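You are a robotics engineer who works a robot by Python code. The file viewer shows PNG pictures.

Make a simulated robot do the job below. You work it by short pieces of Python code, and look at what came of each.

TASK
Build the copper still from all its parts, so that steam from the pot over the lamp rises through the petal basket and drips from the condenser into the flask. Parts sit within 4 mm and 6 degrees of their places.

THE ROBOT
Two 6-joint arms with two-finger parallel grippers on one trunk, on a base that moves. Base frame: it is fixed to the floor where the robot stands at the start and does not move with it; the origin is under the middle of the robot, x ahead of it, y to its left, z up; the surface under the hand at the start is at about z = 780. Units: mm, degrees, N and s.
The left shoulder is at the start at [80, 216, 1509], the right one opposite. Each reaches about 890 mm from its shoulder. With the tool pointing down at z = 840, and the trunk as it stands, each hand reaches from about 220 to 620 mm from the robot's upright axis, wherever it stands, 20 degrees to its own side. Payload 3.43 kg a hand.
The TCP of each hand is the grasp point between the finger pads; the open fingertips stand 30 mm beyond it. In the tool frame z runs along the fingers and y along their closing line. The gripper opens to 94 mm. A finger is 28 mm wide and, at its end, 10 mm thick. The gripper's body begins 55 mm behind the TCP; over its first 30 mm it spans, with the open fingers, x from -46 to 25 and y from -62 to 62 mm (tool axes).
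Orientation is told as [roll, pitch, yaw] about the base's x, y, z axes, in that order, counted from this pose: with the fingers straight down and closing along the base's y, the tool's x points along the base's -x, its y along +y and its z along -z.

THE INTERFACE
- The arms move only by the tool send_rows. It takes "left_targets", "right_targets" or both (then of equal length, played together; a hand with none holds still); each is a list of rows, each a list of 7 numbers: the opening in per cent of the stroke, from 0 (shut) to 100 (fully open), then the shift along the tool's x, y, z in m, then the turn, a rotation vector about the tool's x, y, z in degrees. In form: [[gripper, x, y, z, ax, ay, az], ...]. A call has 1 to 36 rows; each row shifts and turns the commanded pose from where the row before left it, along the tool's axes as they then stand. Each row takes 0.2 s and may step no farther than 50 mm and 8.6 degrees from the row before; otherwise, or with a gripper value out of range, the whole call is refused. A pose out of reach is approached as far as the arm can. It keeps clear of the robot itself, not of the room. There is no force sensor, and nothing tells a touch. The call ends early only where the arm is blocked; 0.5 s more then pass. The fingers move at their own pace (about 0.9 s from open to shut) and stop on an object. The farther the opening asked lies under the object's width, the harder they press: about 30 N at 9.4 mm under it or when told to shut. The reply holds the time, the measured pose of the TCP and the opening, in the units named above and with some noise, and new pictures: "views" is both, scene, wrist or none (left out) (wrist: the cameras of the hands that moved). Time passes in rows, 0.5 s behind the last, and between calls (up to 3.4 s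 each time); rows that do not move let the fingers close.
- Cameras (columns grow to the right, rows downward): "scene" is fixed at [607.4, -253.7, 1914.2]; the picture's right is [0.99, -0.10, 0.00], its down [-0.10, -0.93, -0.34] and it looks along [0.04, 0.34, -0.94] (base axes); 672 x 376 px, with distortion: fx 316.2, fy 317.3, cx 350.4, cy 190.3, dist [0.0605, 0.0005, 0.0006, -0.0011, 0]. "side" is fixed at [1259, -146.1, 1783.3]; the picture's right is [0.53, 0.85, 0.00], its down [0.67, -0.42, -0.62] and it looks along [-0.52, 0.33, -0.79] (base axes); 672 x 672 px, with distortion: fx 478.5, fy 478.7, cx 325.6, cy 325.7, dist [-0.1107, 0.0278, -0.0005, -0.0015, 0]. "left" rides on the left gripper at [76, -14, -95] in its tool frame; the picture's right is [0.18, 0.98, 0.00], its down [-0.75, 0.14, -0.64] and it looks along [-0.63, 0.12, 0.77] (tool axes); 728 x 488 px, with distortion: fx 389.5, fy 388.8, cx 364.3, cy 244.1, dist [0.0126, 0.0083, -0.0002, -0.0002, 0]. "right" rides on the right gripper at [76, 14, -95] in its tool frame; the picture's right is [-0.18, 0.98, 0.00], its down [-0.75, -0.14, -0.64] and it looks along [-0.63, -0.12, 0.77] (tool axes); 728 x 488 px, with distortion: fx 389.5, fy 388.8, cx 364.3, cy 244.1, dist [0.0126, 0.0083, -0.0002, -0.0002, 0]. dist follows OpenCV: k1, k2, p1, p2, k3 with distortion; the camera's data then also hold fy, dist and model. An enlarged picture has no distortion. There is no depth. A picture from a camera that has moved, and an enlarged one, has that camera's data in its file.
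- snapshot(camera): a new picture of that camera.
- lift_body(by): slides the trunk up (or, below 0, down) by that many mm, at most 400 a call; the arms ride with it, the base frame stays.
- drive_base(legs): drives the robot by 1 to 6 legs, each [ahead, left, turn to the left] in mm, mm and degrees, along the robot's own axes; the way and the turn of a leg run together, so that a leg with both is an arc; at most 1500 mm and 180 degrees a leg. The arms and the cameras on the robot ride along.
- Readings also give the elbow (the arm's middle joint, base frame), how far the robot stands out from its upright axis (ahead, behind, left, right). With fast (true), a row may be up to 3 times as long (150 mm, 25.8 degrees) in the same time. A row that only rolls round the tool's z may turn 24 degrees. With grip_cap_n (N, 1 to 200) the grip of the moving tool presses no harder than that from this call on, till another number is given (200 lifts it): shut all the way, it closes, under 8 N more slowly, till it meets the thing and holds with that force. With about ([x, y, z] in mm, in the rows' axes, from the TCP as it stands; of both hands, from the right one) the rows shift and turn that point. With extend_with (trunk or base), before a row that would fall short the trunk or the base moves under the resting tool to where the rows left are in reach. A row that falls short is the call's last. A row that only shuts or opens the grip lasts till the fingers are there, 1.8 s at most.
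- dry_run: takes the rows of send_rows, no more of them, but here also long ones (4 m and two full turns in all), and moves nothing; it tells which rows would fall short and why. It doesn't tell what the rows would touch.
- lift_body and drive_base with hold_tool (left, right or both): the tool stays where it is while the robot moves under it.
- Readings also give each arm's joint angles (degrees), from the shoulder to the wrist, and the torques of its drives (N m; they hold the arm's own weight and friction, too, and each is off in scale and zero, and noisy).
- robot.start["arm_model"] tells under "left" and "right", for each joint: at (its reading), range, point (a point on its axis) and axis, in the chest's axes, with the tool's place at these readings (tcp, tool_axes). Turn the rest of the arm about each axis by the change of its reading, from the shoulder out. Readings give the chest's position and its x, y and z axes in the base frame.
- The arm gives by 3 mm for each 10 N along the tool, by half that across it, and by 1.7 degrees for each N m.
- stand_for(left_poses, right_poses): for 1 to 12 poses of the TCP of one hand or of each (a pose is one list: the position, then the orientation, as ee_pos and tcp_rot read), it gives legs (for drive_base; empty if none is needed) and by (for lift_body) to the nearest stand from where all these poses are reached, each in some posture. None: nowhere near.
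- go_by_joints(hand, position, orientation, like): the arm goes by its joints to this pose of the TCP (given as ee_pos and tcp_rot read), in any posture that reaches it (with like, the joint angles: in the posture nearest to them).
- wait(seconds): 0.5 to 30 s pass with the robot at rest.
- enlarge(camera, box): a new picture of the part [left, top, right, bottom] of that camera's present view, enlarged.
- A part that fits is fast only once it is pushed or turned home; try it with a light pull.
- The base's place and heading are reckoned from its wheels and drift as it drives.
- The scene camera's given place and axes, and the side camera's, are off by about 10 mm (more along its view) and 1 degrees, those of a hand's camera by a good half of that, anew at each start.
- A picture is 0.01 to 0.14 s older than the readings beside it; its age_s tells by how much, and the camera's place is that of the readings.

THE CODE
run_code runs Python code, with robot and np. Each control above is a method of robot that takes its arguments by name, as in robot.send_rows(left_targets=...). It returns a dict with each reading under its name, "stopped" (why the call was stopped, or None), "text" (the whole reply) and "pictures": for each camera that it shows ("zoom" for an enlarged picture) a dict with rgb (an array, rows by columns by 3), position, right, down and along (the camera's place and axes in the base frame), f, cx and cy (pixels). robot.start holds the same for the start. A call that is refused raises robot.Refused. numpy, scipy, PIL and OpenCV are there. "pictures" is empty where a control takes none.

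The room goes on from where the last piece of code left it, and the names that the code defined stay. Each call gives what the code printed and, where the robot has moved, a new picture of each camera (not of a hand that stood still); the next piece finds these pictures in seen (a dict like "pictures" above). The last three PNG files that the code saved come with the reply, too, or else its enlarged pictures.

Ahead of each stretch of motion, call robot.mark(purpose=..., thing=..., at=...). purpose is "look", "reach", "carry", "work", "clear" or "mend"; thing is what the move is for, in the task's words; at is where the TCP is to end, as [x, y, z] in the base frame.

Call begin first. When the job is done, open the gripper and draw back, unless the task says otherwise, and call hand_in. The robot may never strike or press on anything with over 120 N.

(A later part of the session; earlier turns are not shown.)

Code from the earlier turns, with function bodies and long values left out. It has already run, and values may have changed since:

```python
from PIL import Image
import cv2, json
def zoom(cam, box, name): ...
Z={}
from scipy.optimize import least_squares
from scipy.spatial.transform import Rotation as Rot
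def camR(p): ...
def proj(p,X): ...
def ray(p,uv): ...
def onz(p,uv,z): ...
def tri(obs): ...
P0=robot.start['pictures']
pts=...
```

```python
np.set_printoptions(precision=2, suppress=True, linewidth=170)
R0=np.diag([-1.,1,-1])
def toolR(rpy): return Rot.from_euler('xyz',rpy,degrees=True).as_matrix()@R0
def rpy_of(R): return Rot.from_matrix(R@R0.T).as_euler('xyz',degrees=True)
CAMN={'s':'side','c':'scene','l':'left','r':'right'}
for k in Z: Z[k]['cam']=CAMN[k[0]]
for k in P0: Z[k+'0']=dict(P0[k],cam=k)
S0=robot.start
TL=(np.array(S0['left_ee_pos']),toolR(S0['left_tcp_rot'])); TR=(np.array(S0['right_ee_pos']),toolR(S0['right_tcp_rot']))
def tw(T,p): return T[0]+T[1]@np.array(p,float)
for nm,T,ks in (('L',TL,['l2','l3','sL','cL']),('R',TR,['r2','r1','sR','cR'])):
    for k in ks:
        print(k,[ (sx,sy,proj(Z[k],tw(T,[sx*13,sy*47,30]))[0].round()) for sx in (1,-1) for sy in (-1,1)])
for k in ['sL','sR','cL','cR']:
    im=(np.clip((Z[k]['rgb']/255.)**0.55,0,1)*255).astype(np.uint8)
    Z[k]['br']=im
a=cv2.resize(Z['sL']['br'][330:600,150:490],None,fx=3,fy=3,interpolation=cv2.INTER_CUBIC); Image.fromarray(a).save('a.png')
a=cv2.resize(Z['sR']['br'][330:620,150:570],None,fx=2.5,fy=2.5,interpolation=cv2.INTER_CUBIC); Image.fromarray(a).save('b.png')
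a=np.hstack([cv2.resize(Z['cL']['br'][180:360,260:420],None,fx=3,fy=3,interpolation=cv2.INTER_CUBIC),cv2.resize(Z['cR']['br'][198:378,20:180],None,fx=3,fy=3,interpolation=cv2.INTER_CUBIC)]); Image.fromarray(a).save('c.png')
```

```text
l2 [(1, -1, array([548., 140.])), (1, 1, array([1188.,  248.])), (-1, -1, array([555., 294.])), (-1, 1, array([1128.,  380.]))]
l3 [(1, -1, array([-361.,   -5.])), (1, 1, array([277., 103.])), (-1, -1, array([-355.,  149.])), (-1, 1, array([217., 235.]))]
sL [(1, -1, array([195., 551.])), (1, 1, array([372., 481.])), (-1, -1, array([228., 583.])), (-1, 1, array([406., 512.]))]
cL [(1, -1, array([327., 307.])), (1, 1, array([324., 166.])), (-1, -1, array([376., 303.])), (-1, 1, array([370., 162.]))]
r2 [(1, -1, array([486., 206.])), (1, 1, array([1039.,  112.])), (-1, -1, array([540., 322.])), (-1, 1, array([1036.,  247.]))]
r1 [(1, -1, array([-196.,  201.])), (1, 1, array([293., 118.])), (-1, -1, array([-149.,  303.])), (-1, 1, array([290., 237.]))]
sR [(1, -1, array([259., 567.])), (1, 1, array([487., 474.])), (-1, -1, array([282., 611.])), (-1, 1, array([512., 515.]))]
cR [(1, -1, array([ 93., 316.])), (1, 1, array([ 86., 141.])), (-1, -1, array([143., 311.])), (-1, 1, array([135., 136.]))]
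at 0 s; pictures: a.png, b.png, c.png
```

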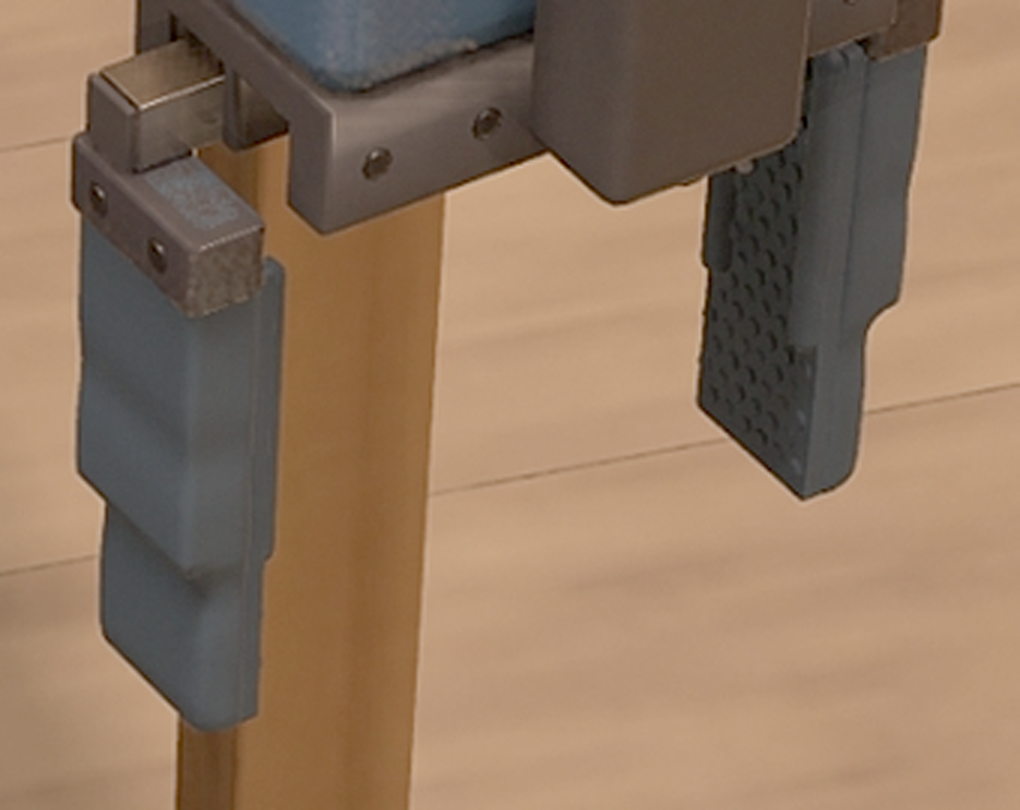

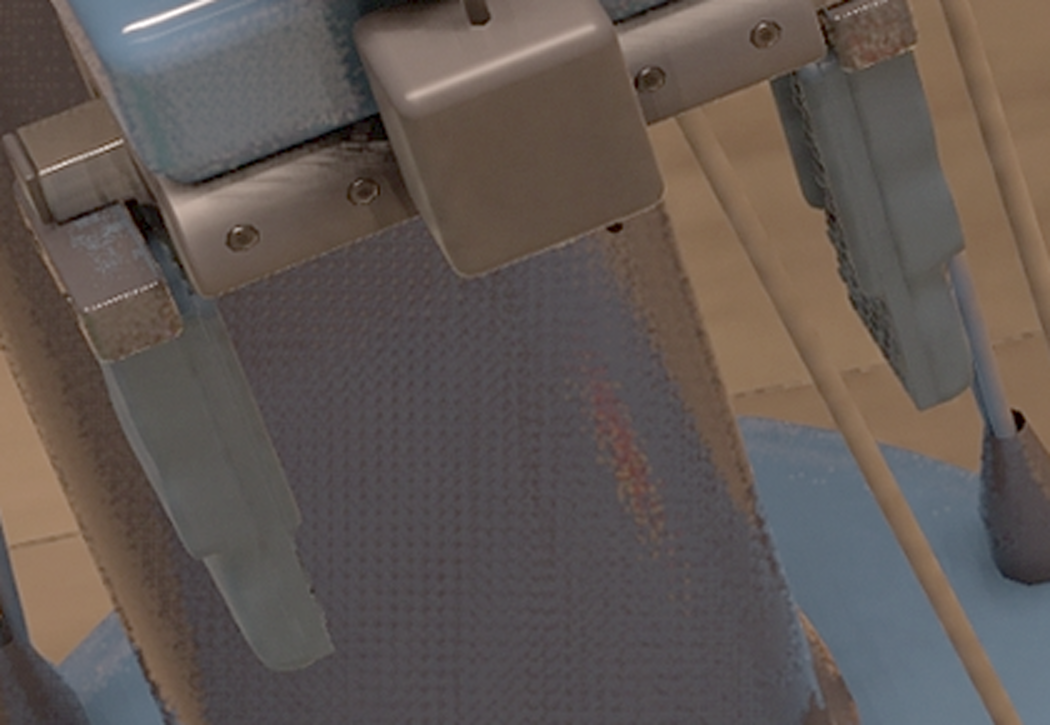

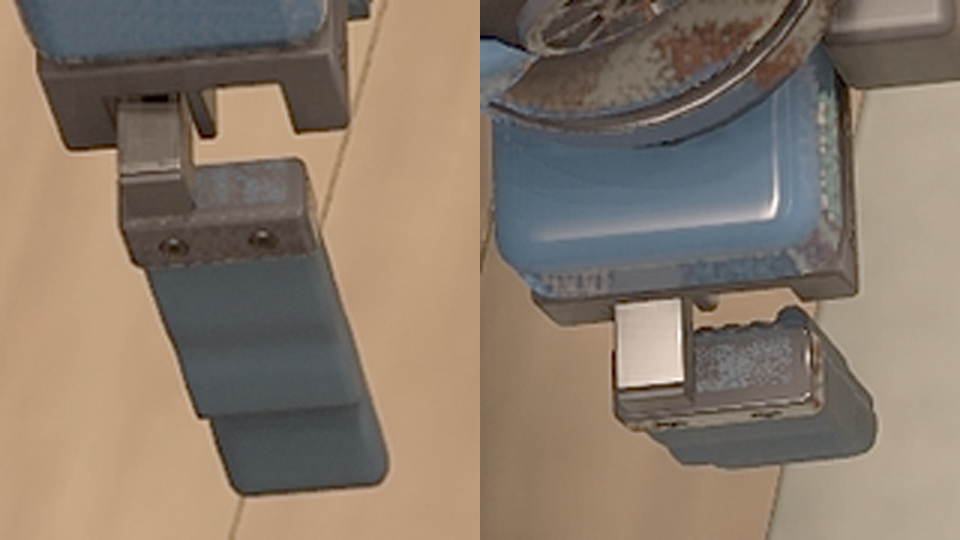

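```python
CAMS=['scene','side','left','right']
CORR={c:np.zeros(6) for c in CAMS}
def cc(p,corr=None):
    c=(corr or CORR)[p['cam']]
    R=camR(p); q={k:v for k,v in p.items()}
    q['position']=np.array(p['position'],float)+R.T@c[:3]
    R2=Rot.from_rotvec(np.radians(c[3:])).as_matrix()@R
    q['right'],q['down'],q['along']=R2
    return q
pts.pop('pipeA');pts.pop('pipeB');pts.pop('pipeM')
pts['pl_NR']+= [('l2',(144,135)),('r1',(613,143))]
pts['flaskring']+=[('r1',(667,287))]
pts['sw1']=[('sT',(130,219)),('cR',(314,265)),('r1',(112,199))]
pts['sw2']=[('sT',(255,187)),('cR',(327,181)),('r1',(231,204))]
pts['sw3']=[('sT',(263,221)),('cR',(356,185)),('r1',(225,238))]
pts['sw4']=[('sT',(138,254)),('cR',(344,269)),('r1',(109,233))]
pts['lv1']=[('sT',(172,436)),('cR',(488,294)),('r1',(86,374))]
pts['lv2']=[('sT',(307,400)),('cR',(499,209)),('r1',(185,377))]
pts['lv3']=[('sT',(315,438)),('cR',(528,213)),('r1',(180,400))]
pts['lv4']=[('sT',(181,475)),('cR',(518,298)),('r1',(85,397))]
pts['rc1']=[('sT',(392,379)),('cR',(508,156)),('r1',(248,381))]
pts['rc4']=[('sT',(403,416)),('cR',(537,159)),('r1',(239,404))]
pts['card1']=[('s2',(174,486)),('c8',(307,352)),('r2',(177,255))]
pts['slot']=[('s2',(179,549)),('c8',(362,358)),('r2',(213,327))]
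pts['leg_n']=[('s3',(514,263)),('c4',(232,245)),('l1',(349,261))]
pts['leg_r']=[('s3',(364,299)),('c4',(211,359)),('l1',(171,200))]
pts['leg_f']=[('s3',(492,389)),('c4',(337,317))]
pts['tablecorner']+=[]
# tool points: (pic, uv, T, kind, sx, sy)
tp=[('sL',(383,465),TL,'pad',1,1),('sL',(418,496),TL,'pad',-1,1),('sL',(235.4,568),TL,'pad',-1,-1),
('sL',(275.4,384),TL,'s2',-1,-1),('sL',(312,370.7),TL,'s1',-1,-1),('sL',(434,326),TL,'s2',-1,1),
('sL',(182.4,395.4),TL,'fs',1,-1),('sL',(202,414.4),TL,'fs',-1,-1),
('sR',(283.3,590.1),TR,'pad',-1,-1),('sR',(518.1,493.7),TR,'pad',-1,1),
('sR',(246.9,424.5),TR,'s2',-1,-1),('sR',(295.3,405.7),TR,'s1',-1,-1),('sR',(409.7,361.3),TR,'s1',-1,1),('sR',(455.7,343.3),TR,'s2',-1,1),
('cL',(317.7,261.7),TL,'fs',1,-1),('cL',(347.4,259.4),TL,'fs',-1,-1),('cR',(83,339.4),TR,'fs',1,-1),('cR',(114.7,336),TR,'fs',-1,-1),
('l2',(511,66),TL,'pad',1,-1),('l2',(521,249),TL,'pad',-1,-1),('l3',(307,47),TL,'pad',1,1),('l3',(237,203),TL,'pad',-1,1),
('r2',(478,215),TR,'pad',1,-1),('r2',(534,336),TR,'pad',-1,-1),('r1',(297,124),TR,'pad',1,1),('r1',(293,251),TR,'pad',-1,1),
('right0',(88,427),TR,'s2',1,-1),('right0',(194,416),TR,'s1',1,-1),('right0',(482,388),TR,'s1',1,1),('right0',(616,376),TR,'s2',1,1),
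('left0',(27,349),TL,'s2',1,-1),('left0',(203,365),TL,'s1',1,-1),('left0',(556,400),TL,'s1',1,1),('left0',(685,415),TL,'s2',1,1)]
def gp(g,kind,sx,sy):
    if kind=='pad': return [sx*g[0],sy*g[1],g[2]]
    if kind=='s1': return [sx*g[3],sy*g[4],g[6]]
    if kind=='s2': return [sx*g[3],sy*g[5],g[6]]
    if kind=='fs': return [sx*g[7],sy*g[8],g[9]]
names=list(pts)
X0=np.array([tri([(Z[a],uv) for a,uv in pts[k]])[0] for k in names])
g0=np.array([13,47,30,21,25,45,-62,8,65,-45.])
def unpack(x): return {c:x[6*i:6*i+6] for i,c in enumerate(CAMS)},x[24:34],x[34:40],x[40:].reshape(-1,3)
def res(x,verbose=False):
    corr,g,dT,X=unpack(x); r=[]
    C={k:cc(Z[k],corr) for k in Z}
    for k,Xi in zip(names,X):
        for a,uv in pts[k]:
            e=proj(C[a],Xi)[0]-uv; r+=list(e/1.0)
            if verbose and np.abs(e).max()>1.2: print(k,a,e)
    for a,uv,T,kind,sx,sy in tp:
        d=dT[:3] if T is TL else dT[3:]
        e=proj(C[a],tw(T,gp(g,kind,sx,sy))+(d if a[0] in 'sc' else 0))[0]-uv; r+=list(e/1.5)
        if verbose: print(a,kind,sx,sy,e)
    for c in CAMS:
        s=1 if c in('scene','side') else .6
        r+=list(corr[c]/(s*np.array([8,8,16,.8,.8,.8])))
    r+=list((g[:3]-g0[:3])/[1.5,.4,.5]); r+=list(dT/0.4)
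    return np.array(r)
x0=np.r_[np.zeros(24),g0,np.zeros(6),X0.ravel()]
sol=least_squares(res,x0,loss='soft_l1',x_scale='jac')
res(sol.x,True)
corr,g,dT,X=unpack(sol.x); print(corr,g,dT,sol.cost)
CORR.update(corr)
LM=dict(zip(names,X))
for k in names: print(k,LM[k])
```

```text
flaskring r1 [-1.25 -0.07]
pl_FR c5 [0.15 1.58]
pl_NR s3 [-0.59  1.61]
sw3 sT [ 1.39 -0.29]
sw3 r1 [-1.41  0.21]
rc1 cR [ 0.05 -1.66]
rc4 sT [-1.41  0.67]
rc4 r1 [ 1.73 -0.01]
leg_n c4 [ 0.5  -1.23]
sL pad 1 1 [-0.8  -0.63]
sL pad -1 1 [-0.53  0.4 ]
sL pad -1 -1 [ 0.77 -0.57]
sL s2 -1 -1 [-0.   -0.04]
sL s1 -1 -1 [ 0.04 -0.24]
sL s2 -1 1 [ 0.93 -0.81]
sL fs 1 -1 [0.15 0.06]
sL fs -1 -1 [ 0.33 -0.2 ]
sR pad -1 -1 [1.36 0.06]
sR pad -1 1 [-0.06  0.99]
sR s2 -1 -1 [ 0.17 -0.35]
sR s1 -1 -1 [-0.06 -0.21]
sR s1 -1 1 [ 0.26 -0.25]
sR s2 -1 1 [ 0.58 -0.18]
cL fs 1 -1 [0.06 0.14]
cL fs -1 -1 [0.22 0.05]
cR fs 1 -1 [-0.16  0.09]
cR fs -1 -1 [-0.26  0.29]
l2 pad 1 -1 [-0.35 -0.27]
l2 pad -1 -1 [-0.07  0.96]
l3 pad 1 1 [0.42 0.39]
l3 pad -1 1 [-1.13 -0.85]
r2 pad 1 -1 [-0.83  0.49]
r2 pad -1 -1 [ 0.31 -0.14]
r1 pad 1 1 [0.03 0.64]
r1 pad -1 1 [-0.05 -2.05]
right0 s2 1 -1 [-0.19  0.21]
right0 s1 1 -1 [ 0.53 -0.12]
right0 s1 1 1 [-0.74 -0.12]
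right0 s2 1 1 [ 0.13 -0.25]
left0 s2 1 -1 [0.16 0.13]
left0 s1 1 -1 [-0.14  0.01]
left0 s1 1 1 [0.9  0.39]
left0 s2 1 1 [-0.45 -0.63]
{'scene': array([-5.94,  0.76, -3.89, -0.66, -0.14,  0.27]), 'side': array([-1.42,  4.07,  2.67,  0.13,  0.04,  0.29]), 'left': array([-0.9 ,  6.6 , 11.83, -0.47, -0.46, -0.08]), 'right': array([-0.14, -2.68,  1.57,  0.17, -0.17, -0.03])} [ 13.55  47.49  29.98  23.87  21.51  39.21 -63.44   7.5   63.09 -48.28] [ 0.05 -0.23 -0.32 -0.04 -0.44  0.06] 28.991364063592552
wick [674.86 571.61 837.91]
coltop [837.64 520.71 862.9 ]
headtop [841.83 310.48 887.05]
condtop [944.99 196.12 928.45]
conddisc [945.77 195.84 886.14]
knob [1070.23  515.09  862.82]
basketrim [1070.24  515.    820.04]
bigring [701.49 396.73 884.42]
smallring [662.12 247.88 914.03]
lampring [701.09 397.04 802.15]
flaskring [661.76 247.72 802.57]
post [717.32 233.09 914.14]
pottop [ 548.41 -152.74  879.65]
flasktop [ 474.1  -298.37  858.49]
tablecorner [630.15 701.76 780.93]
pl_FL [793.98 458.94 799.69]
pl_FR [716.38 161.47 799.76]
pl_NR [573.27 199.39 799.39]
pl_NL [649.95 496.74 798.32]
sheet [ 985.54   97.15 1043.65]
sw1 [552.46 -24.67 813.07]
sw2 [564.92  27.79 812.89]
sw3 [582.84  23.69 812.84]
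sw4 [570.48 -28.8  812.62]
lv1 [658.47 -53.02 812.64]
lv2 [671.31   0.19 812.04]
lv3 [689.02  -4.38 812.01]
lv4 [676.5  -57.05 812.21]
rc1 [680.72  34.09 812.23]
rc4 [698.59  29.68 812.27]
card1 [ 542.38 -329.75  780.4 ]
slot [ 583.74 -338.28  781.16]
leg_n [688.03 445.71 800.54]
leg_r [665.32 360.83 800.32]
leg_f [750.71 383.99 799.94]
at 0 s; pictures: none, as the robot has not moved
```

```python
def zoom(cam, box, name, save=True):
    r=robot.enlarge(camera=cam, box=box)
    p=r['pictures']['zoom']; p['cam']=cam
    if save: Image.fromarray(p['rgb']).save(name+'.png')
    Z[name]=p
    return p
zoom('scene',[0,130,380,376],'cB')
zoom('side',[0,60,340,400],'sB')
zoom('scene',[0,0,340,190],'cB2')
```

```text
at 0 s; pictures: cB.png, sB.png, cB2.png
```

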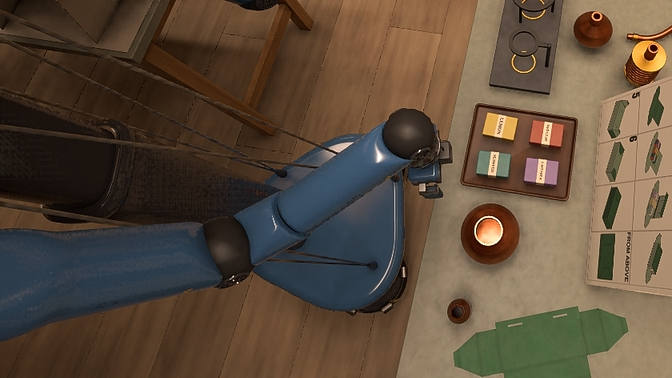

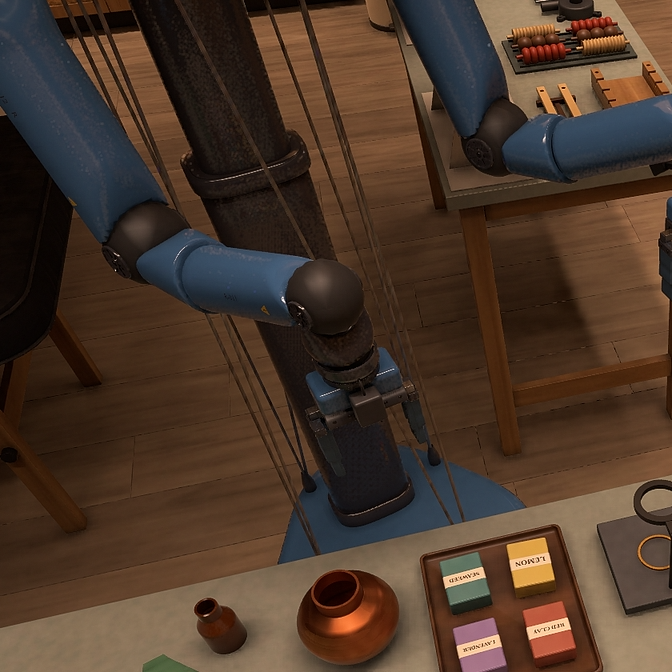

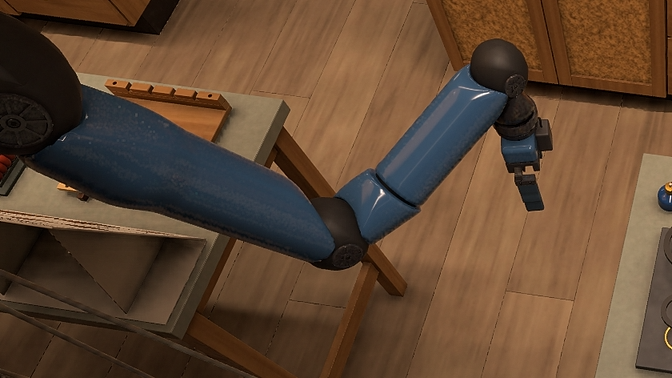

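```python
C=lambda k: cc(Z[k])
print('anchor rearL',tri([(C('cB'),(283,173)),(C('sB'),(435,460))]))
for z in (200,250,300):
    print(z,[onz(C('cB'),uv,z).round() for uv in [(372,265),(403,220),(400,270),(380,300),(350,311),(360,135),(405,285)]])
print('wheel',onz(C('cB'),(398,300),80))
print('edge',[onz(C('cB'),uv,780).round() for uv in [(397,377),(476,3)]],onz(C('c4'),(105,0),780),onz(C('c6'),(516,69),780))
print('other table',[onz(C('cB2'),uv,780).round() for uv in [(286,98),(182,338)]], tri([(C('cB2'),(182,338)),(C('sB'),(447,196))]))
print('legs', onz(C('cB2'),(400,295),0), onz(C('sB'),(512,455),0),onz(C('sB'),(78,530),0),onz(C('sB'),(92,384),0))
print('cabinet',[onz(C('scene0'),uv,0).round() for uv in [(250,37),(400,57),(478,70)]])
print('sheet',[onz(C('scene0'),uv,785).round() for uv in [(399,195),(391,313)]],[onz(C('side0'),uv,782).round() for uv in [(360,496),(162,557),(340,440)]])
print('our leg', onz(C('left0'),(412,65),0), onz(C('side0'),(462,533),0))
```

```text
anchor rearL (array([-147.31,  159.55,  281.86]), array([0.25, 0.25]))
200 [array([ 126., -157.,  200.]), array([229., -23., 200.]), array([ 217., -182.,  200.]), array([ 152., -266.,  200.]), array([  57., -289.,  200.]), array([ 81., 292., 200.]), array([ 232., -229.,  200.])]
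250 [array([ 139., -160.,  250.]), array([240., -29., 250.]), array([ 228., -184.,  250.]), array([ 165., -266.,  250.]), array([  73., -288.,  250.]), array([ 96., 276., 250.]), array([ 243., -230.,  250.])]
300 [array([ 153., -162.,  300.]), array([251., -36., 300.]), array([ 239., -186.,  300.]), array([ 178., -265.,  300.]), array([  88., -287.,  300.]), array([111., 260., 300.]), array([ 253., -231.,  300.])]
wheel [ 181.37 -272.85   80.  ]
edge [array([ 337., -410.,  780.]), array([556., 440., 780.])] [619.76 669.12 780.  ] [1202.5   550.64  780.  ]
other table [array([-162.,  934.,  780.]), array([-294.,  351.,  780.])] (array([-263.48,  336.79,  823.12]), array([8.04, 8.04]))
legs [-211.75  854.66    0.  ] [-319.25  404.93    0.  ] [-665.12 -655.55    0.  ] [-1216.28  -518.96     0.  ]
cabinet [array([  38., 1802.,    0.]), array([1169., 1505.,   -0.]), array([1725., 1321.,   -0.])]
sheet [array([831., 134., 785.]), array([ 739., -273.,  785.])] [array([1022.,   86.,  782.]), array([ 924., -316.,  782.]), array([893., 119., 782.])]
our leg [643.64 636.3    0.  ] [1147.91  505.      0.  ]
at 0 s; pictures: none, as the robot has not moved
```

```python
from scipy.ndimage import map_coordinates, gaussian_filter
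def circ(c,r,n=120,a0=0,a1=360):
    a=np.radians(np.linspace(a0,a1,n,endpoint=(a1-a0)<360))
    return np.stack([c[0]+r*np.cos(a),c[1]+r*np.sin(a),np.full(n,c[2])],1)
def smooth(p):
    if '_sm' not in p:
        im=np.sqrt(p['rgb'].astype(np.float32)/255.)*255
        p['_sm']=np.stack([gaussian_filter(im[...,i],0.8) for i in range(3)],-1)
    return p['_sm']
def edges(p,cam,pts3,w=3,thr=3,closed=False):
    uv=proj(cam,pts3); t=np.gradient(uv,axis=0); t/=np.linalg.norm(t,axis=1)[:,None]+1e-9
    nrm=np.stack([t[:,1],-t[:,0]],1); s=np.arange(-w-1,w+1.01,0.25); im=smooth(p)
    xy=uv[:,None,:]+s[None,:,None]*nrm[:,None,:]
    v=np.stack([map_coordinates(im[...,i],[xy[...,1],xy[...,0]],order=1,mode='nearest') for i in range(3)],-1)
    gr=np.linalg.norm(v[:,4:]-v[:,:-4],axis=2); ss=s[2:-2]
    j=gr.argmax(1); H,W=im.shape[:2]
    ok=(gr.max(1)>thr)&(j>0)&(j<len(ss)-1)&(uv[:,0]>2)&(uv[:,0]<W-3)&(uv[:,1]>2)&(uv[:,1]<H-3)
    return uv+ss[j][:,None]*nrm,nrm,ok
def fitcircs(keys,c,rs,w=3,fixz=False,it=4,arc=None,verbose=True):
    x=np.r_[c,rs].astype(float)
    for i in range(it):
        D=[]
        for k in keys:
            cam=cc(Z[k])
            for j in range(len(rs)):
                a=(arc or {}).get((k,j),(arc or {}).get(k,(0,360)))
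                if a is None: continue
                e,nr,ok=edges(Z[k],cam,circ(x[:3],x[3+j],120,*a),w if i<2 else min(w,2))
                D.append((cam,j,a,e,nr,ok))
        def f(y):
            r=[((proj(cam,circ(y[:3],y[3+j],120,*a))-e)*nr).sum(1)[ok] for cam,j,a,e,nr,ok in D]
            return np.r_[np.concatenate(r),(y[2]-c[2])*(100 if fixz else 0)]
        s=least_squares(f,x,loss='cauchy',f_scale=0.5); x=s.x
    if verbose: print(x,'n',len(s.fun),'med',np.median(np.abs(s.fun)).round(2))
    return x
def overlay(k,curves,box=None,sc=2,gam=0.7):
    p=Z[k]; cam=cc(p); im=(np.clip((p['rgb']/255.)**gam,0,1)*255).astype(np.uint8)
    if box is None: box=(0,0,im.shape[1],im.shape[0])
    im=cv2.resize(im[box[1]:box[3],box[0]:box[2]],None,fx=sc,fy=sc,interpolation=cv2.INTER_CUBIC)
    cols=[(0,255,0),(0,255,255),(255,0,255),(255,255,255),(80,120,255),(255,255,0)]
    for i,cv in enumerate(curves):
        uv=(proj(cam,cv)-box[:2]+0.5)*sc-0.5
        for q in uv:
            if np.all(np.abs(q)<1e4): cv2.circle(im,(int(round(q[0]*16)),int(round(q[1]*16))),12,cols[i%6],-1,cv2.LINE_AA,4)
    return im
def save(name,*ims):
    h=max(i.shape[0] for i in ims)
    Image.fromarray(np.hstack([np.pad(i,((0,h-i.shape[0]),(0,0),(0,0))) for i in ims])).save(name+'.png')
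F={}
for nm,keys,c,rs in [('big',['s3','c4'],LM['bigring'],[51,41]),('small',['s3','c5'],LM['smallring'],[31,23]),('lampring',['s3','c4','l1'],LM['lampring'],[29,26]),
  ('flaskring',['s3','c5','r1'],LM['flaskring'],[27,24.5]),('col',['s4','c4'],LM['coltop'],[29,25]),('head',['s5','c5'],LM['headtop'],[12,7.5]),('cond',['s5','c7'],LM['condtop'],[12,8]),
  ('disc',['s5','c7'],LM['conddisc'],[38]),('basket',['s6','c6'],LM['basketrim'],[23]),('pot',['s2','c8'],LM['pottop'],[29.5,25.5]),('flask',['s2','c8'],LM['flasktop'],[14,10])]:
    print(nm,end=' '); F[nm]=fitcircs(keys,c,rs,w=3)
cur=[circ(v[:3],r,60) for v in F.values() for r in v[3:]]
save('a',overlay('s3',cur,(90,110,620,450),2))
save('b',overlay('s5',cur,(100,10,460,650),1.5),overlay('s4',cur,(80,70,480,580),1.8))
save('c',overlay('s2',cur,(100,200,600,450),2))
```

```text
big [702.38 395.09 883.45  53.08  42.  ] n 238 med 0.67
small [661.6  247.41 912.15  33.42  24.38] n 316 med 0.66
lampring [700.91 396.78 803.37  29.18  29.18] n 574 med 0.24
flaskring [661.56 247.24 803.17  26.14  26.15] n 632 med 0.4
col [837.52 520.63 863.83  28.86  25.77] n 462 med 0.24
head [841.69 310.26 887.31  12.5    8.33] n 481 med 0.25
cond [944.93 195.78 928.34  11.97   8.71] n 480 med 0.25
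disc [944.79 195.76 888.27  39.17] n 241 med 0.24
basket [1070.1   515.75  818.4    22.72] n 214 med 0.49
pot [ 548.13 -152.84  880.13   28.93   25.86] n 435 med 0.25
flask [ 473.32 -298.83  858.26   13.87   10.9 ] n 458 med 0.27
at 0 s; pictures: a.png, b.png, c.png
```

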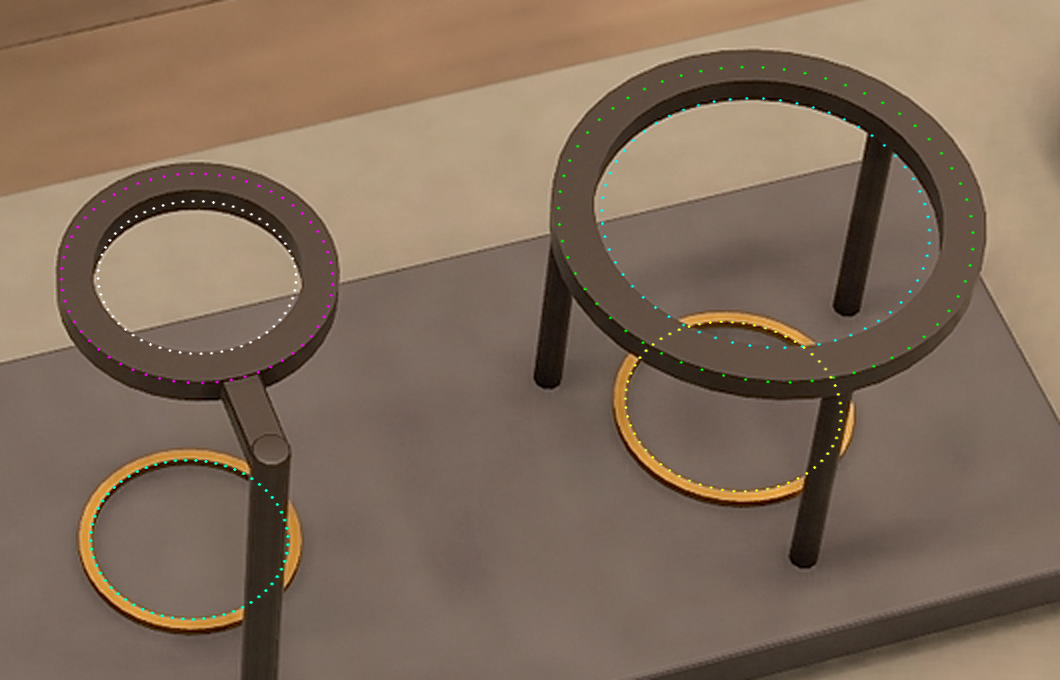

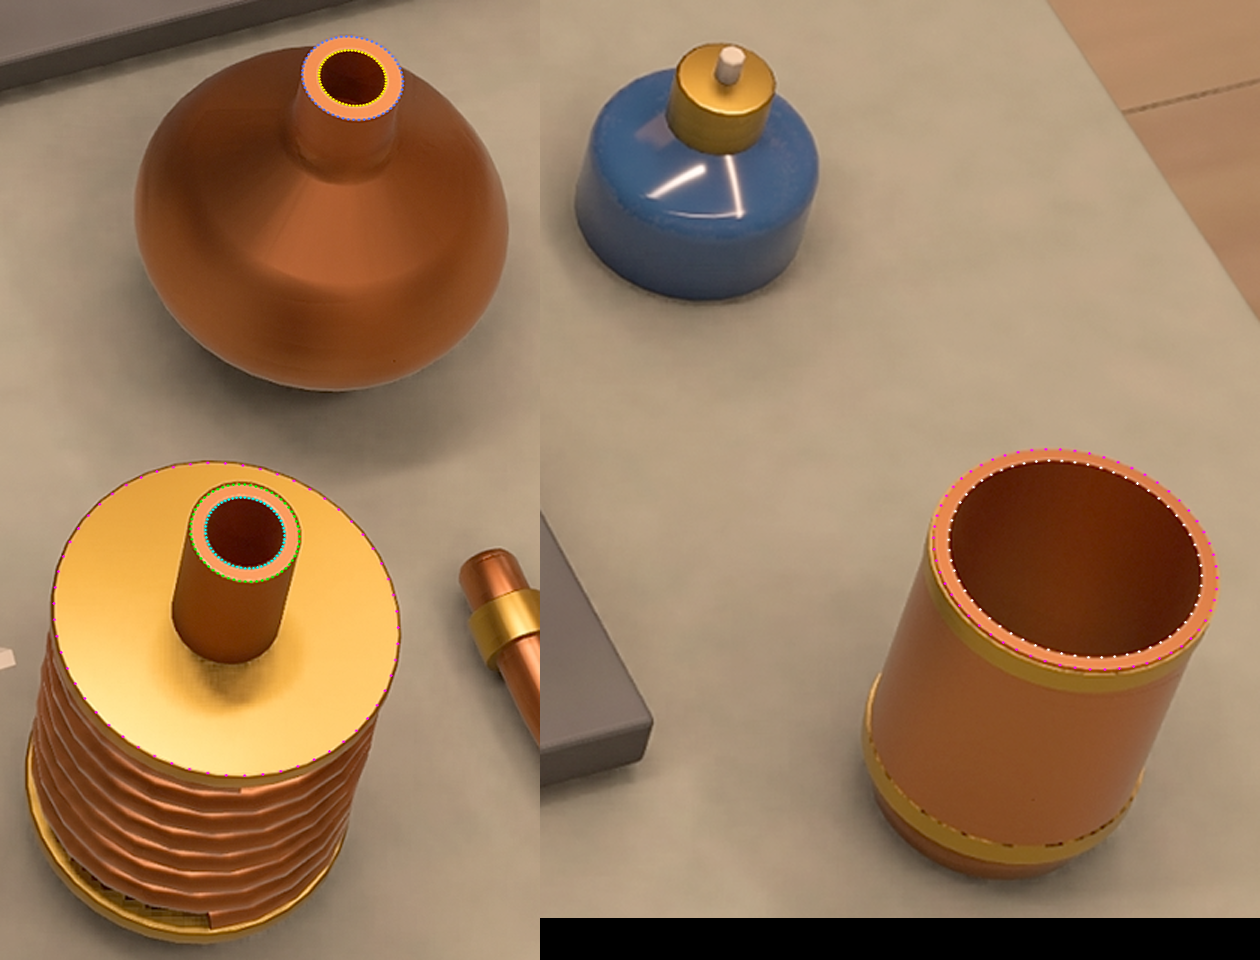

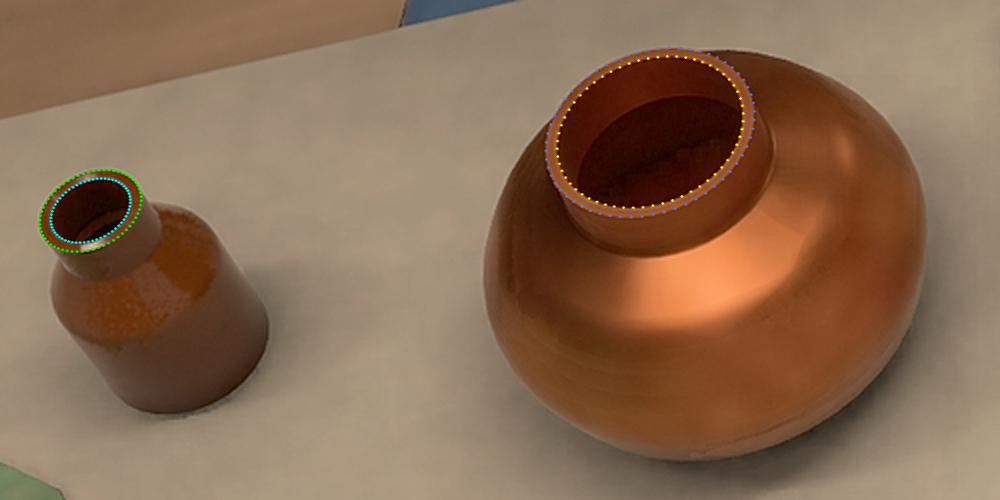

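```python
F['big']=fitcircs(['s3','c4'],[701,396.8,885],[56,44],w=3,arc={('s3',0):(50,220),('s3',1):(-130,40),('c4',0):(0,170),('c4',1):(-180,-20)})
F['small']=fitcircs(['s3','c5'],[661.7,247.5,914.5],[35,25],w=3,arc={('s3',0):(60,230),('s3',1):(-120,50),('c5',0):(10,170),('c5',1):(-180,-10)})
F['lampring']=fitcircs(['s3','c4','l1'],[701,396.8,803],[32,29.2],w=2)
F['flaskring']=fitcircs(['s3','c5','r1'],[661.6,247.3,803],[29,26.1],w=2)
F['lampcap']=fitcircs(['s4','c4','l1'],[674.9,571.6,830],[11],w=4)
def rz(k,uv,ax):
    # near-side point on the centre line facing the camera: intersect the ray with the vertical plane through the axis seen edge-on is ill-posed; give the (r,z) curve
    cam=cc(Z[k]); d=ray(cam,uv); o=cam['position']; zs=np.arange(775,935,1.)
    P=o+d[None]*((zs-o[2])/d[2])[:,None]
    return np.hypot(P[:,0]-ax[0],P[:,1]-ax[1]),zs
def gridview(k,ax,prof,box,sc):
    return overlay(k,[circ([ax[0],ax[1],z],r,70) for r,z in prof],box,sc)
PROF={'lamp':[(27,780),(27,806),(11,817),(11,830)],
'col':[(24.5,780),(30,794),(30,799),(29,863.8)],
'cond':[(41,794),(41,799),(39.2,888.2),(12,888.2)],
'head':[(24.5,780),(29,794),(48,830),(12.5,868)],
'basket':[(22.7,780),(22.7,819),(8,848),(8,862)],
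'pot':[(30,780),(66,820),(29,862)],
'flask':[(24,780),(24,826),(14,842)]}
AX={'lamp':F['lampcap'][:2],'col':F['col'][:2],'cond':F['cond'][:2],'head':F['head'][:2],'basket':np.array([1070.2,515.1]),'pot':F['pot'][:2],'flask':F['flask'][:2]}
save('a',gridview('s4',AX['lamp'],PROF['lamp'],(85,80,255,250),3.5),gridview('s4',AX['col'],PROF['col'],(240,300,480,580),3))
save('b',gridview('s5',AX['cond'],PROF['cond'],(100,300,390,660),2.3),gridview('s5',AX['head'],PROF['head'],(170,20,460,300),2.3))
save('c',gridview('s6',AX['basket'],PROF['basket'],(455,190,605,345),3),gridview('s2',AX['flask'],PROF['flask'],(105,270,250,420),3),gridview('s2',AX['pot'],PROF['pot'],(330,210,580,450),2.2))
```

```text
[701.01 396.99 884.91  55.7   44.8 ] n 414 med 0.24
[661.72 247.6  914.58  34.97  25.75] n 446 med 0.25
[700.86 396.85 803.23  32.42  29.17] n 582 med 0.25
[661.56 247.39 803.16  29.36  26.21] n 614 med 0.27
[674.61 571.72 830.1   11.07] n 352 med 0.26
at 0 s; pictures: a.png, b.png, c.png
```

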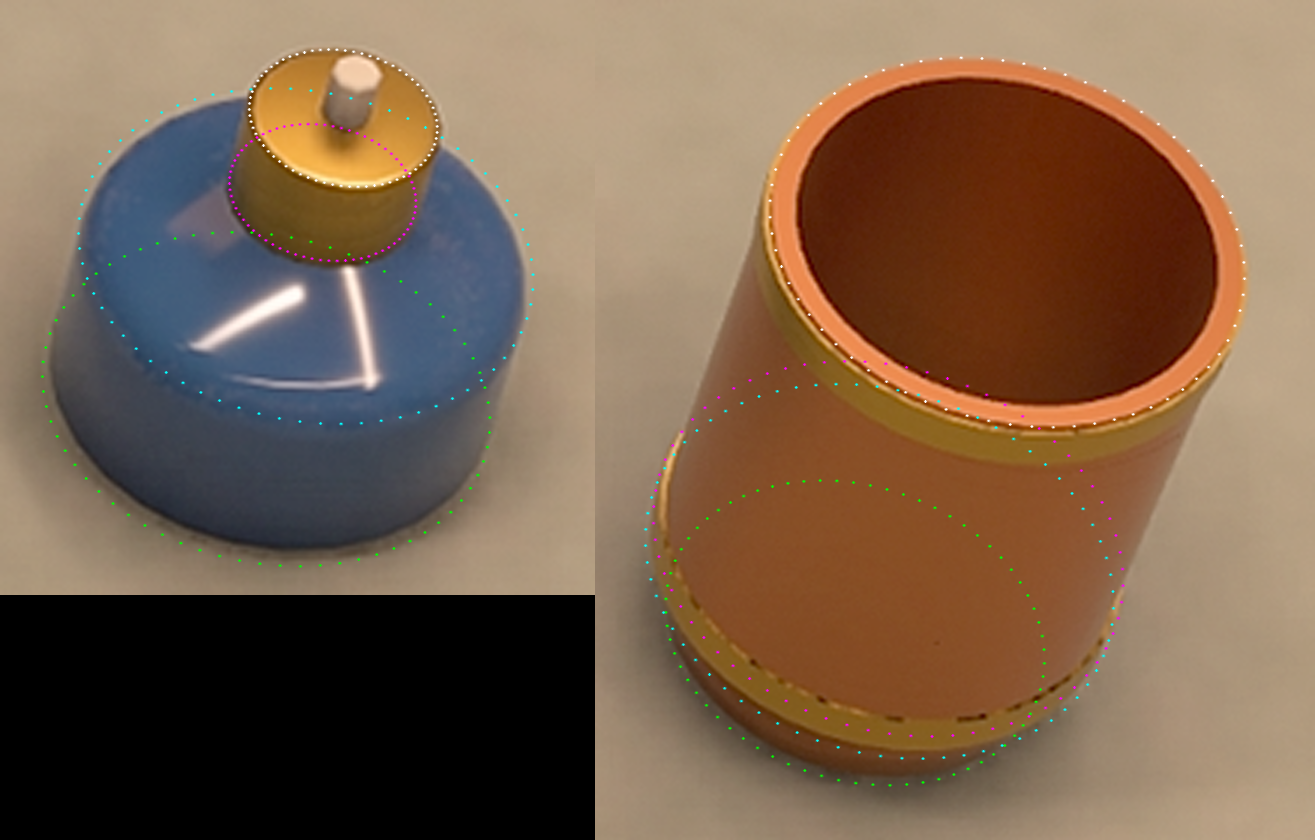

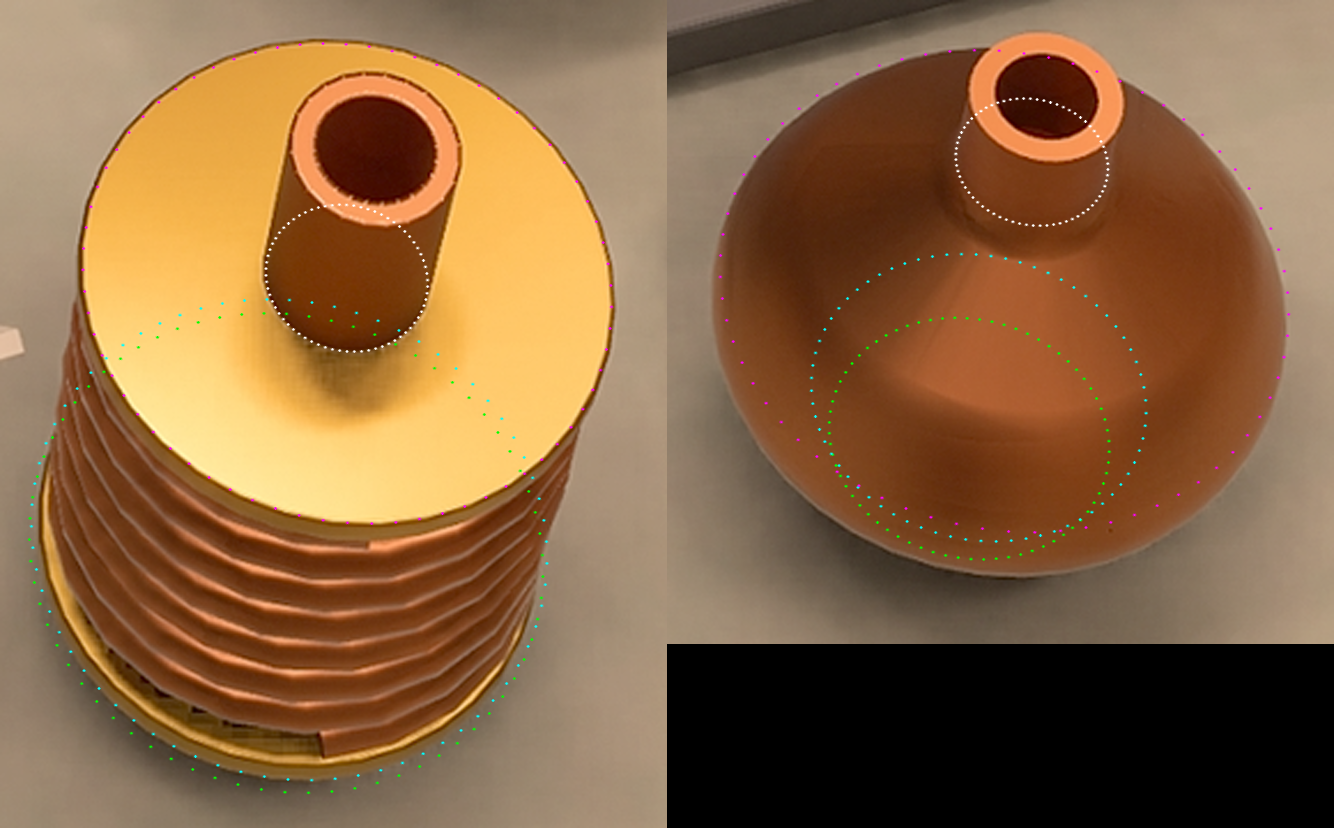

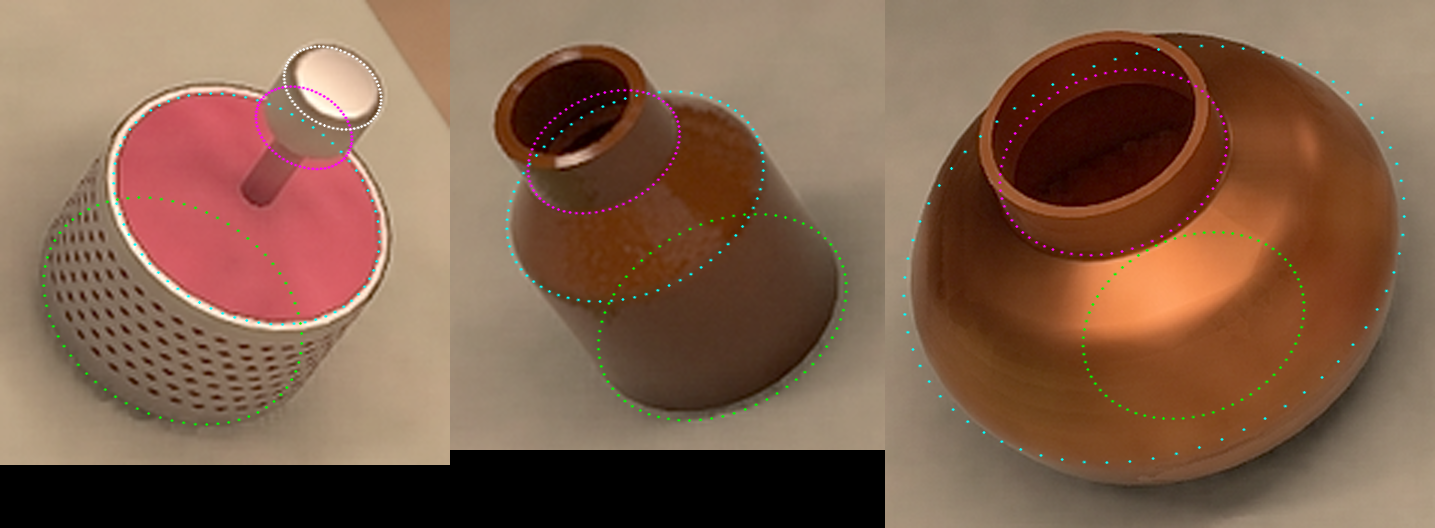

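```python
zoom('side',[400,395,510,480],'s7',False)
zoom('scene',[390,110,500,172],'c9',False)
save('a',overlay('s7',[],(0,100,672,560),2))
save('b',overlay('c9',[],(140,30,480,320),3.5))
```

```text
at 0 s; pictures: a.png, b.png
```

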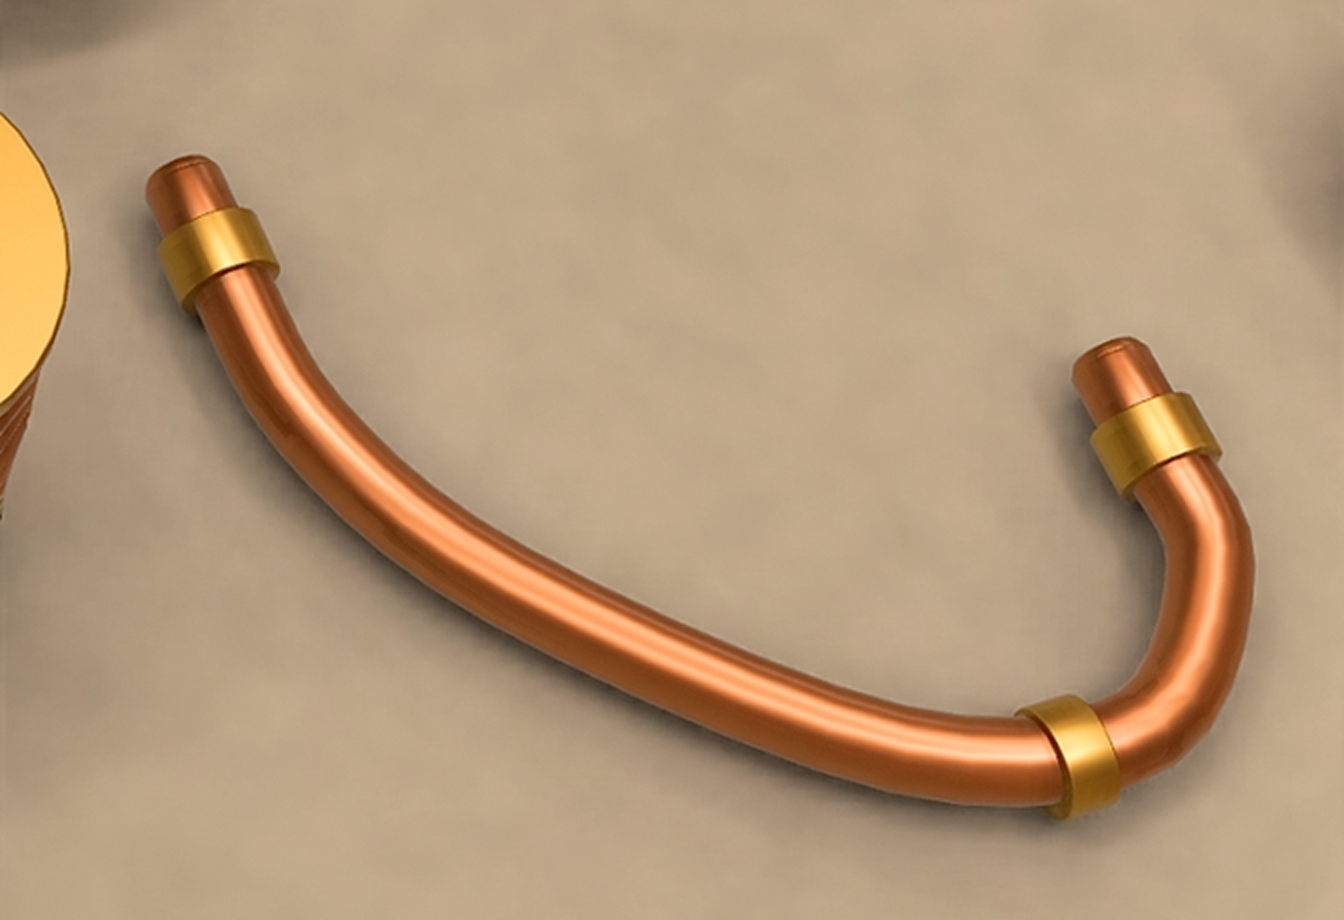

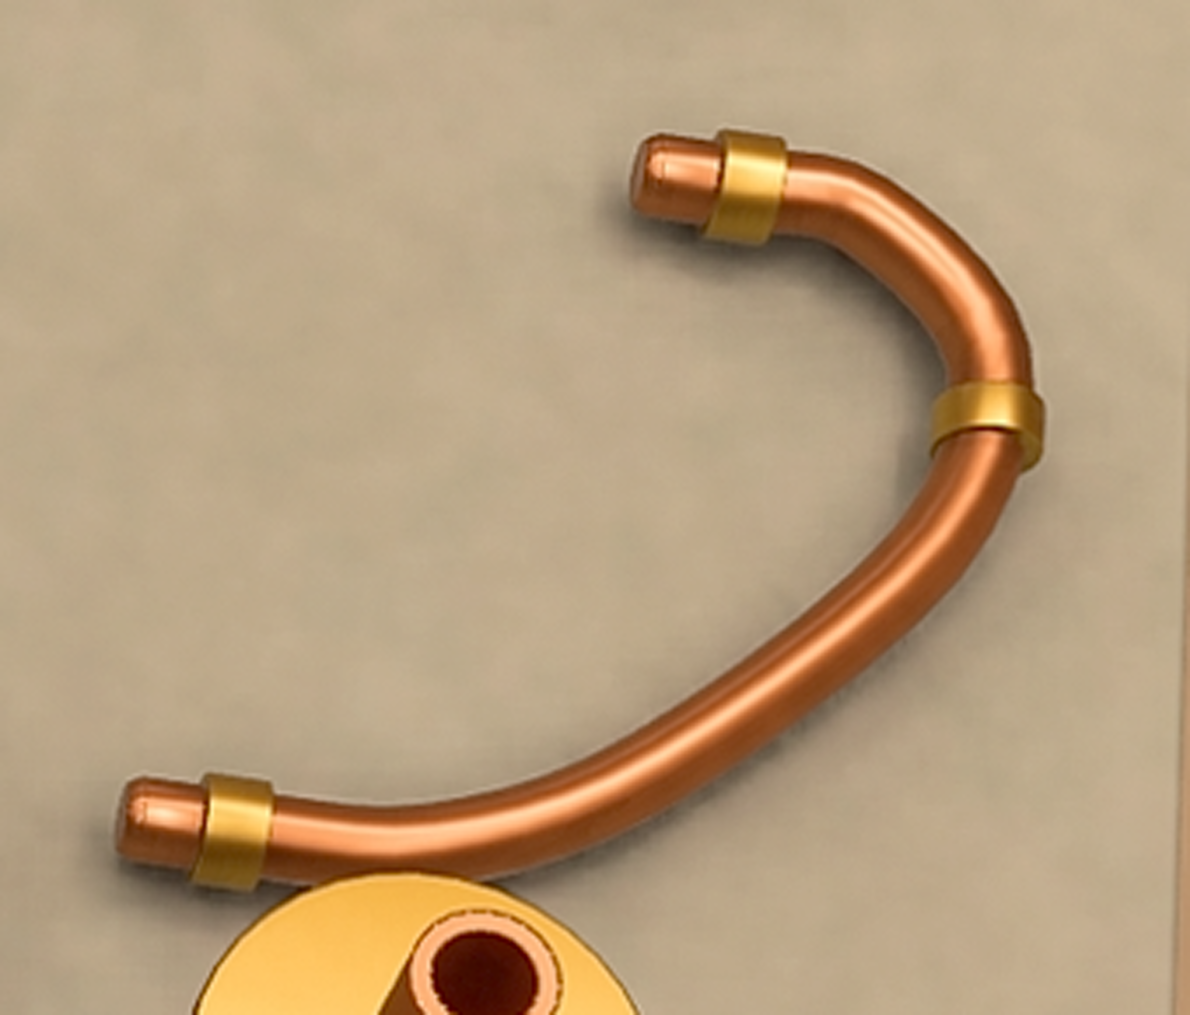

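```python
a2=lambda u,v:((u+.5)/2-.5,(v+.5)/2-.5+100)
b2=lambda u,v:((u+.5)/3.5-.5+140,(v+.5)/3.5-.5+30)
pp={'A':(a2(1156,445),b2(745,187)),'B':(a2(219,260),b2(232,831)),'M':(a2(1070,757),b2(989,425))}
for k,(a,b) in pp.items():
    X,e=tri([(C('s7'),a),(C('c9'),b)]); print(k,X,e, onz(C('s7'),a,790),onz(C('c9'),b,790))
print('ends',onz(C('c9'),b2(641,176),790),onz(C('c9'),b2(127,818),790))
cl=[(812,192),(880,215),(950,290),(985,360),(975,470),(935,545),(860,620),(760,700),(650,772),(540,822),(420,845),(300,840)]
print(np.array([onz(C('c9'),b2(*q),790) for q in cl]))
cl=[(1190,490),(1210,560),(1195,660),(1150,725),(1000,762),(900,748),(750,695),(600,625),(450,540),(330,440),(260,340)]
print(np.array([onz(C('s7'),a2(*q),790) for q in cl]))
AM=robot.start['arm_model']
def fk(h,q,full=False):
    m=AM[h]; R=np.eye(3); t=np.zeros(3); P=[]
    for i in range(7):
        pt=np.array(m['point'][i]); P.append(R@pt+t); ax=np.array(m['axis'][i])
        if np.linalg.norm(ax)<.5: continue
        Ri=Rot.from_rotvec(ax/np.linalg.norm(ax)*np.radians(q[i]-m['at'][i])).as_matrix()
        t=R@(pt-Ri@pt)+t; R=R@Ri
    p=R@np.array(m['tcp'])+t; Rt=R@np.array(m['tool_axes']).T
    return (p,Rt,P) if full else (p,Rt)
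def Rz(a): return Rot.from_euler('z',a,degrees=True).as_matrix()
IDX=[0,1,3,4,5,6]
def ik(h,p,R,st,q0):
    # st=(x,y,heading,chest z)
    Rb=Rz(st[2]); pc=Rb.T@(np.array(p)-[st[0],st[1],st[3]]); Rc=Rb.T@R
    rg=np.array(AM[h]['range'])[IDX]
    def f(x):
        q=np.zeros(7); q[IDX]=x; a,b=fk(h,q)
        return np.r_[a-pc,200*Rot.from_matrix(b@Rc.T).as_rotvec()]
    s=least_squares(f,np.clip(np.array(q0,float)[IDX],rg[:,0]+.01,rg[:,1]-.01),bounds=(rg[:,0],rg[:,1]),max_nfev=60)
    q=np.zeros(7); q[IDX]=s.x
    return q,np.linalg.norm(s.fun)
def RT(yaw,pitch=0,roll=0):
    # tool leaning forward by pitch toward the heading yaw, rolled about its own z
    return Rz(yaw)@Rot.from_euler('y',-pitch,degrees=True).as_matrix()@R0@Rz(roll)
print(fk('left',S0['left_joint angles']), RT(0,90))
zoom('side',[300,100,400,200],'x1',False); save('a',overlay('x1',[],None,1.5,0.5))
```

```text
A [1075.66  420.24  791.73] [0.24 0.24] [1075.31  421.51  790.  ] [1076.34  420.99  790.  ]
B [951.9  293.24 790.89] [0.17 0.17] [951.59 293.82 790.  ] [952.16 293.49 790.  ]
M [1111.96  364.7   789.38] [0.15 0.15] [1112.07  364.21  790.  ] [1111.71  364.53  790.  ]
ends [1056.8   425.42  790.  ] [933.18 298.1  790.  ]
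[[1089.02  418.61  790.  ]
 [1101.01  412.24  790.  ]
 [1110.81  394.47  790.  ]
 [1114.1   378.6   790.  ]
 [1106.88  355.16  790.  ]
 [1095.76  339.98  790.  ]
 [1078.15  325.59  790.  ]
 [1055.82  310.75  790.  ]
 [1032.17  297.88  790.  ]
 [1009.63  289.64  790.  ]
 [ 986.45  287.15  790.  ]
 [ 964.42  290.39  790.  ]]
[[1085.38  420.47  790.  ]
 [1097.6   413.61  790.  ]
 [1110.48  397.12  790.  ]
 [1115.29  381.07  790.  ]
 [1106.05  352.6   790.  ]
 [1094.45  338.81  790.  ]
 [1072.34  322.2   790.  ]
 [1047.43  307.58  790.  ]
 [1019.8   294.66  790.  ]
 [ 992.22  288.29  790.  ]
 [ 969.03  289.96  790.  ]]
(array([ 436.49,  457.06, -454.31]), array([[-1.,  0.,  0.],
       [ 0.,  1.,  0.],
       [-0.,  0., -1.]])) [[-0.  0.  1.]
 [ 0.  1.  0.]
 [-1.  0. -0.]]
at 0 s; pictures: a.png
```

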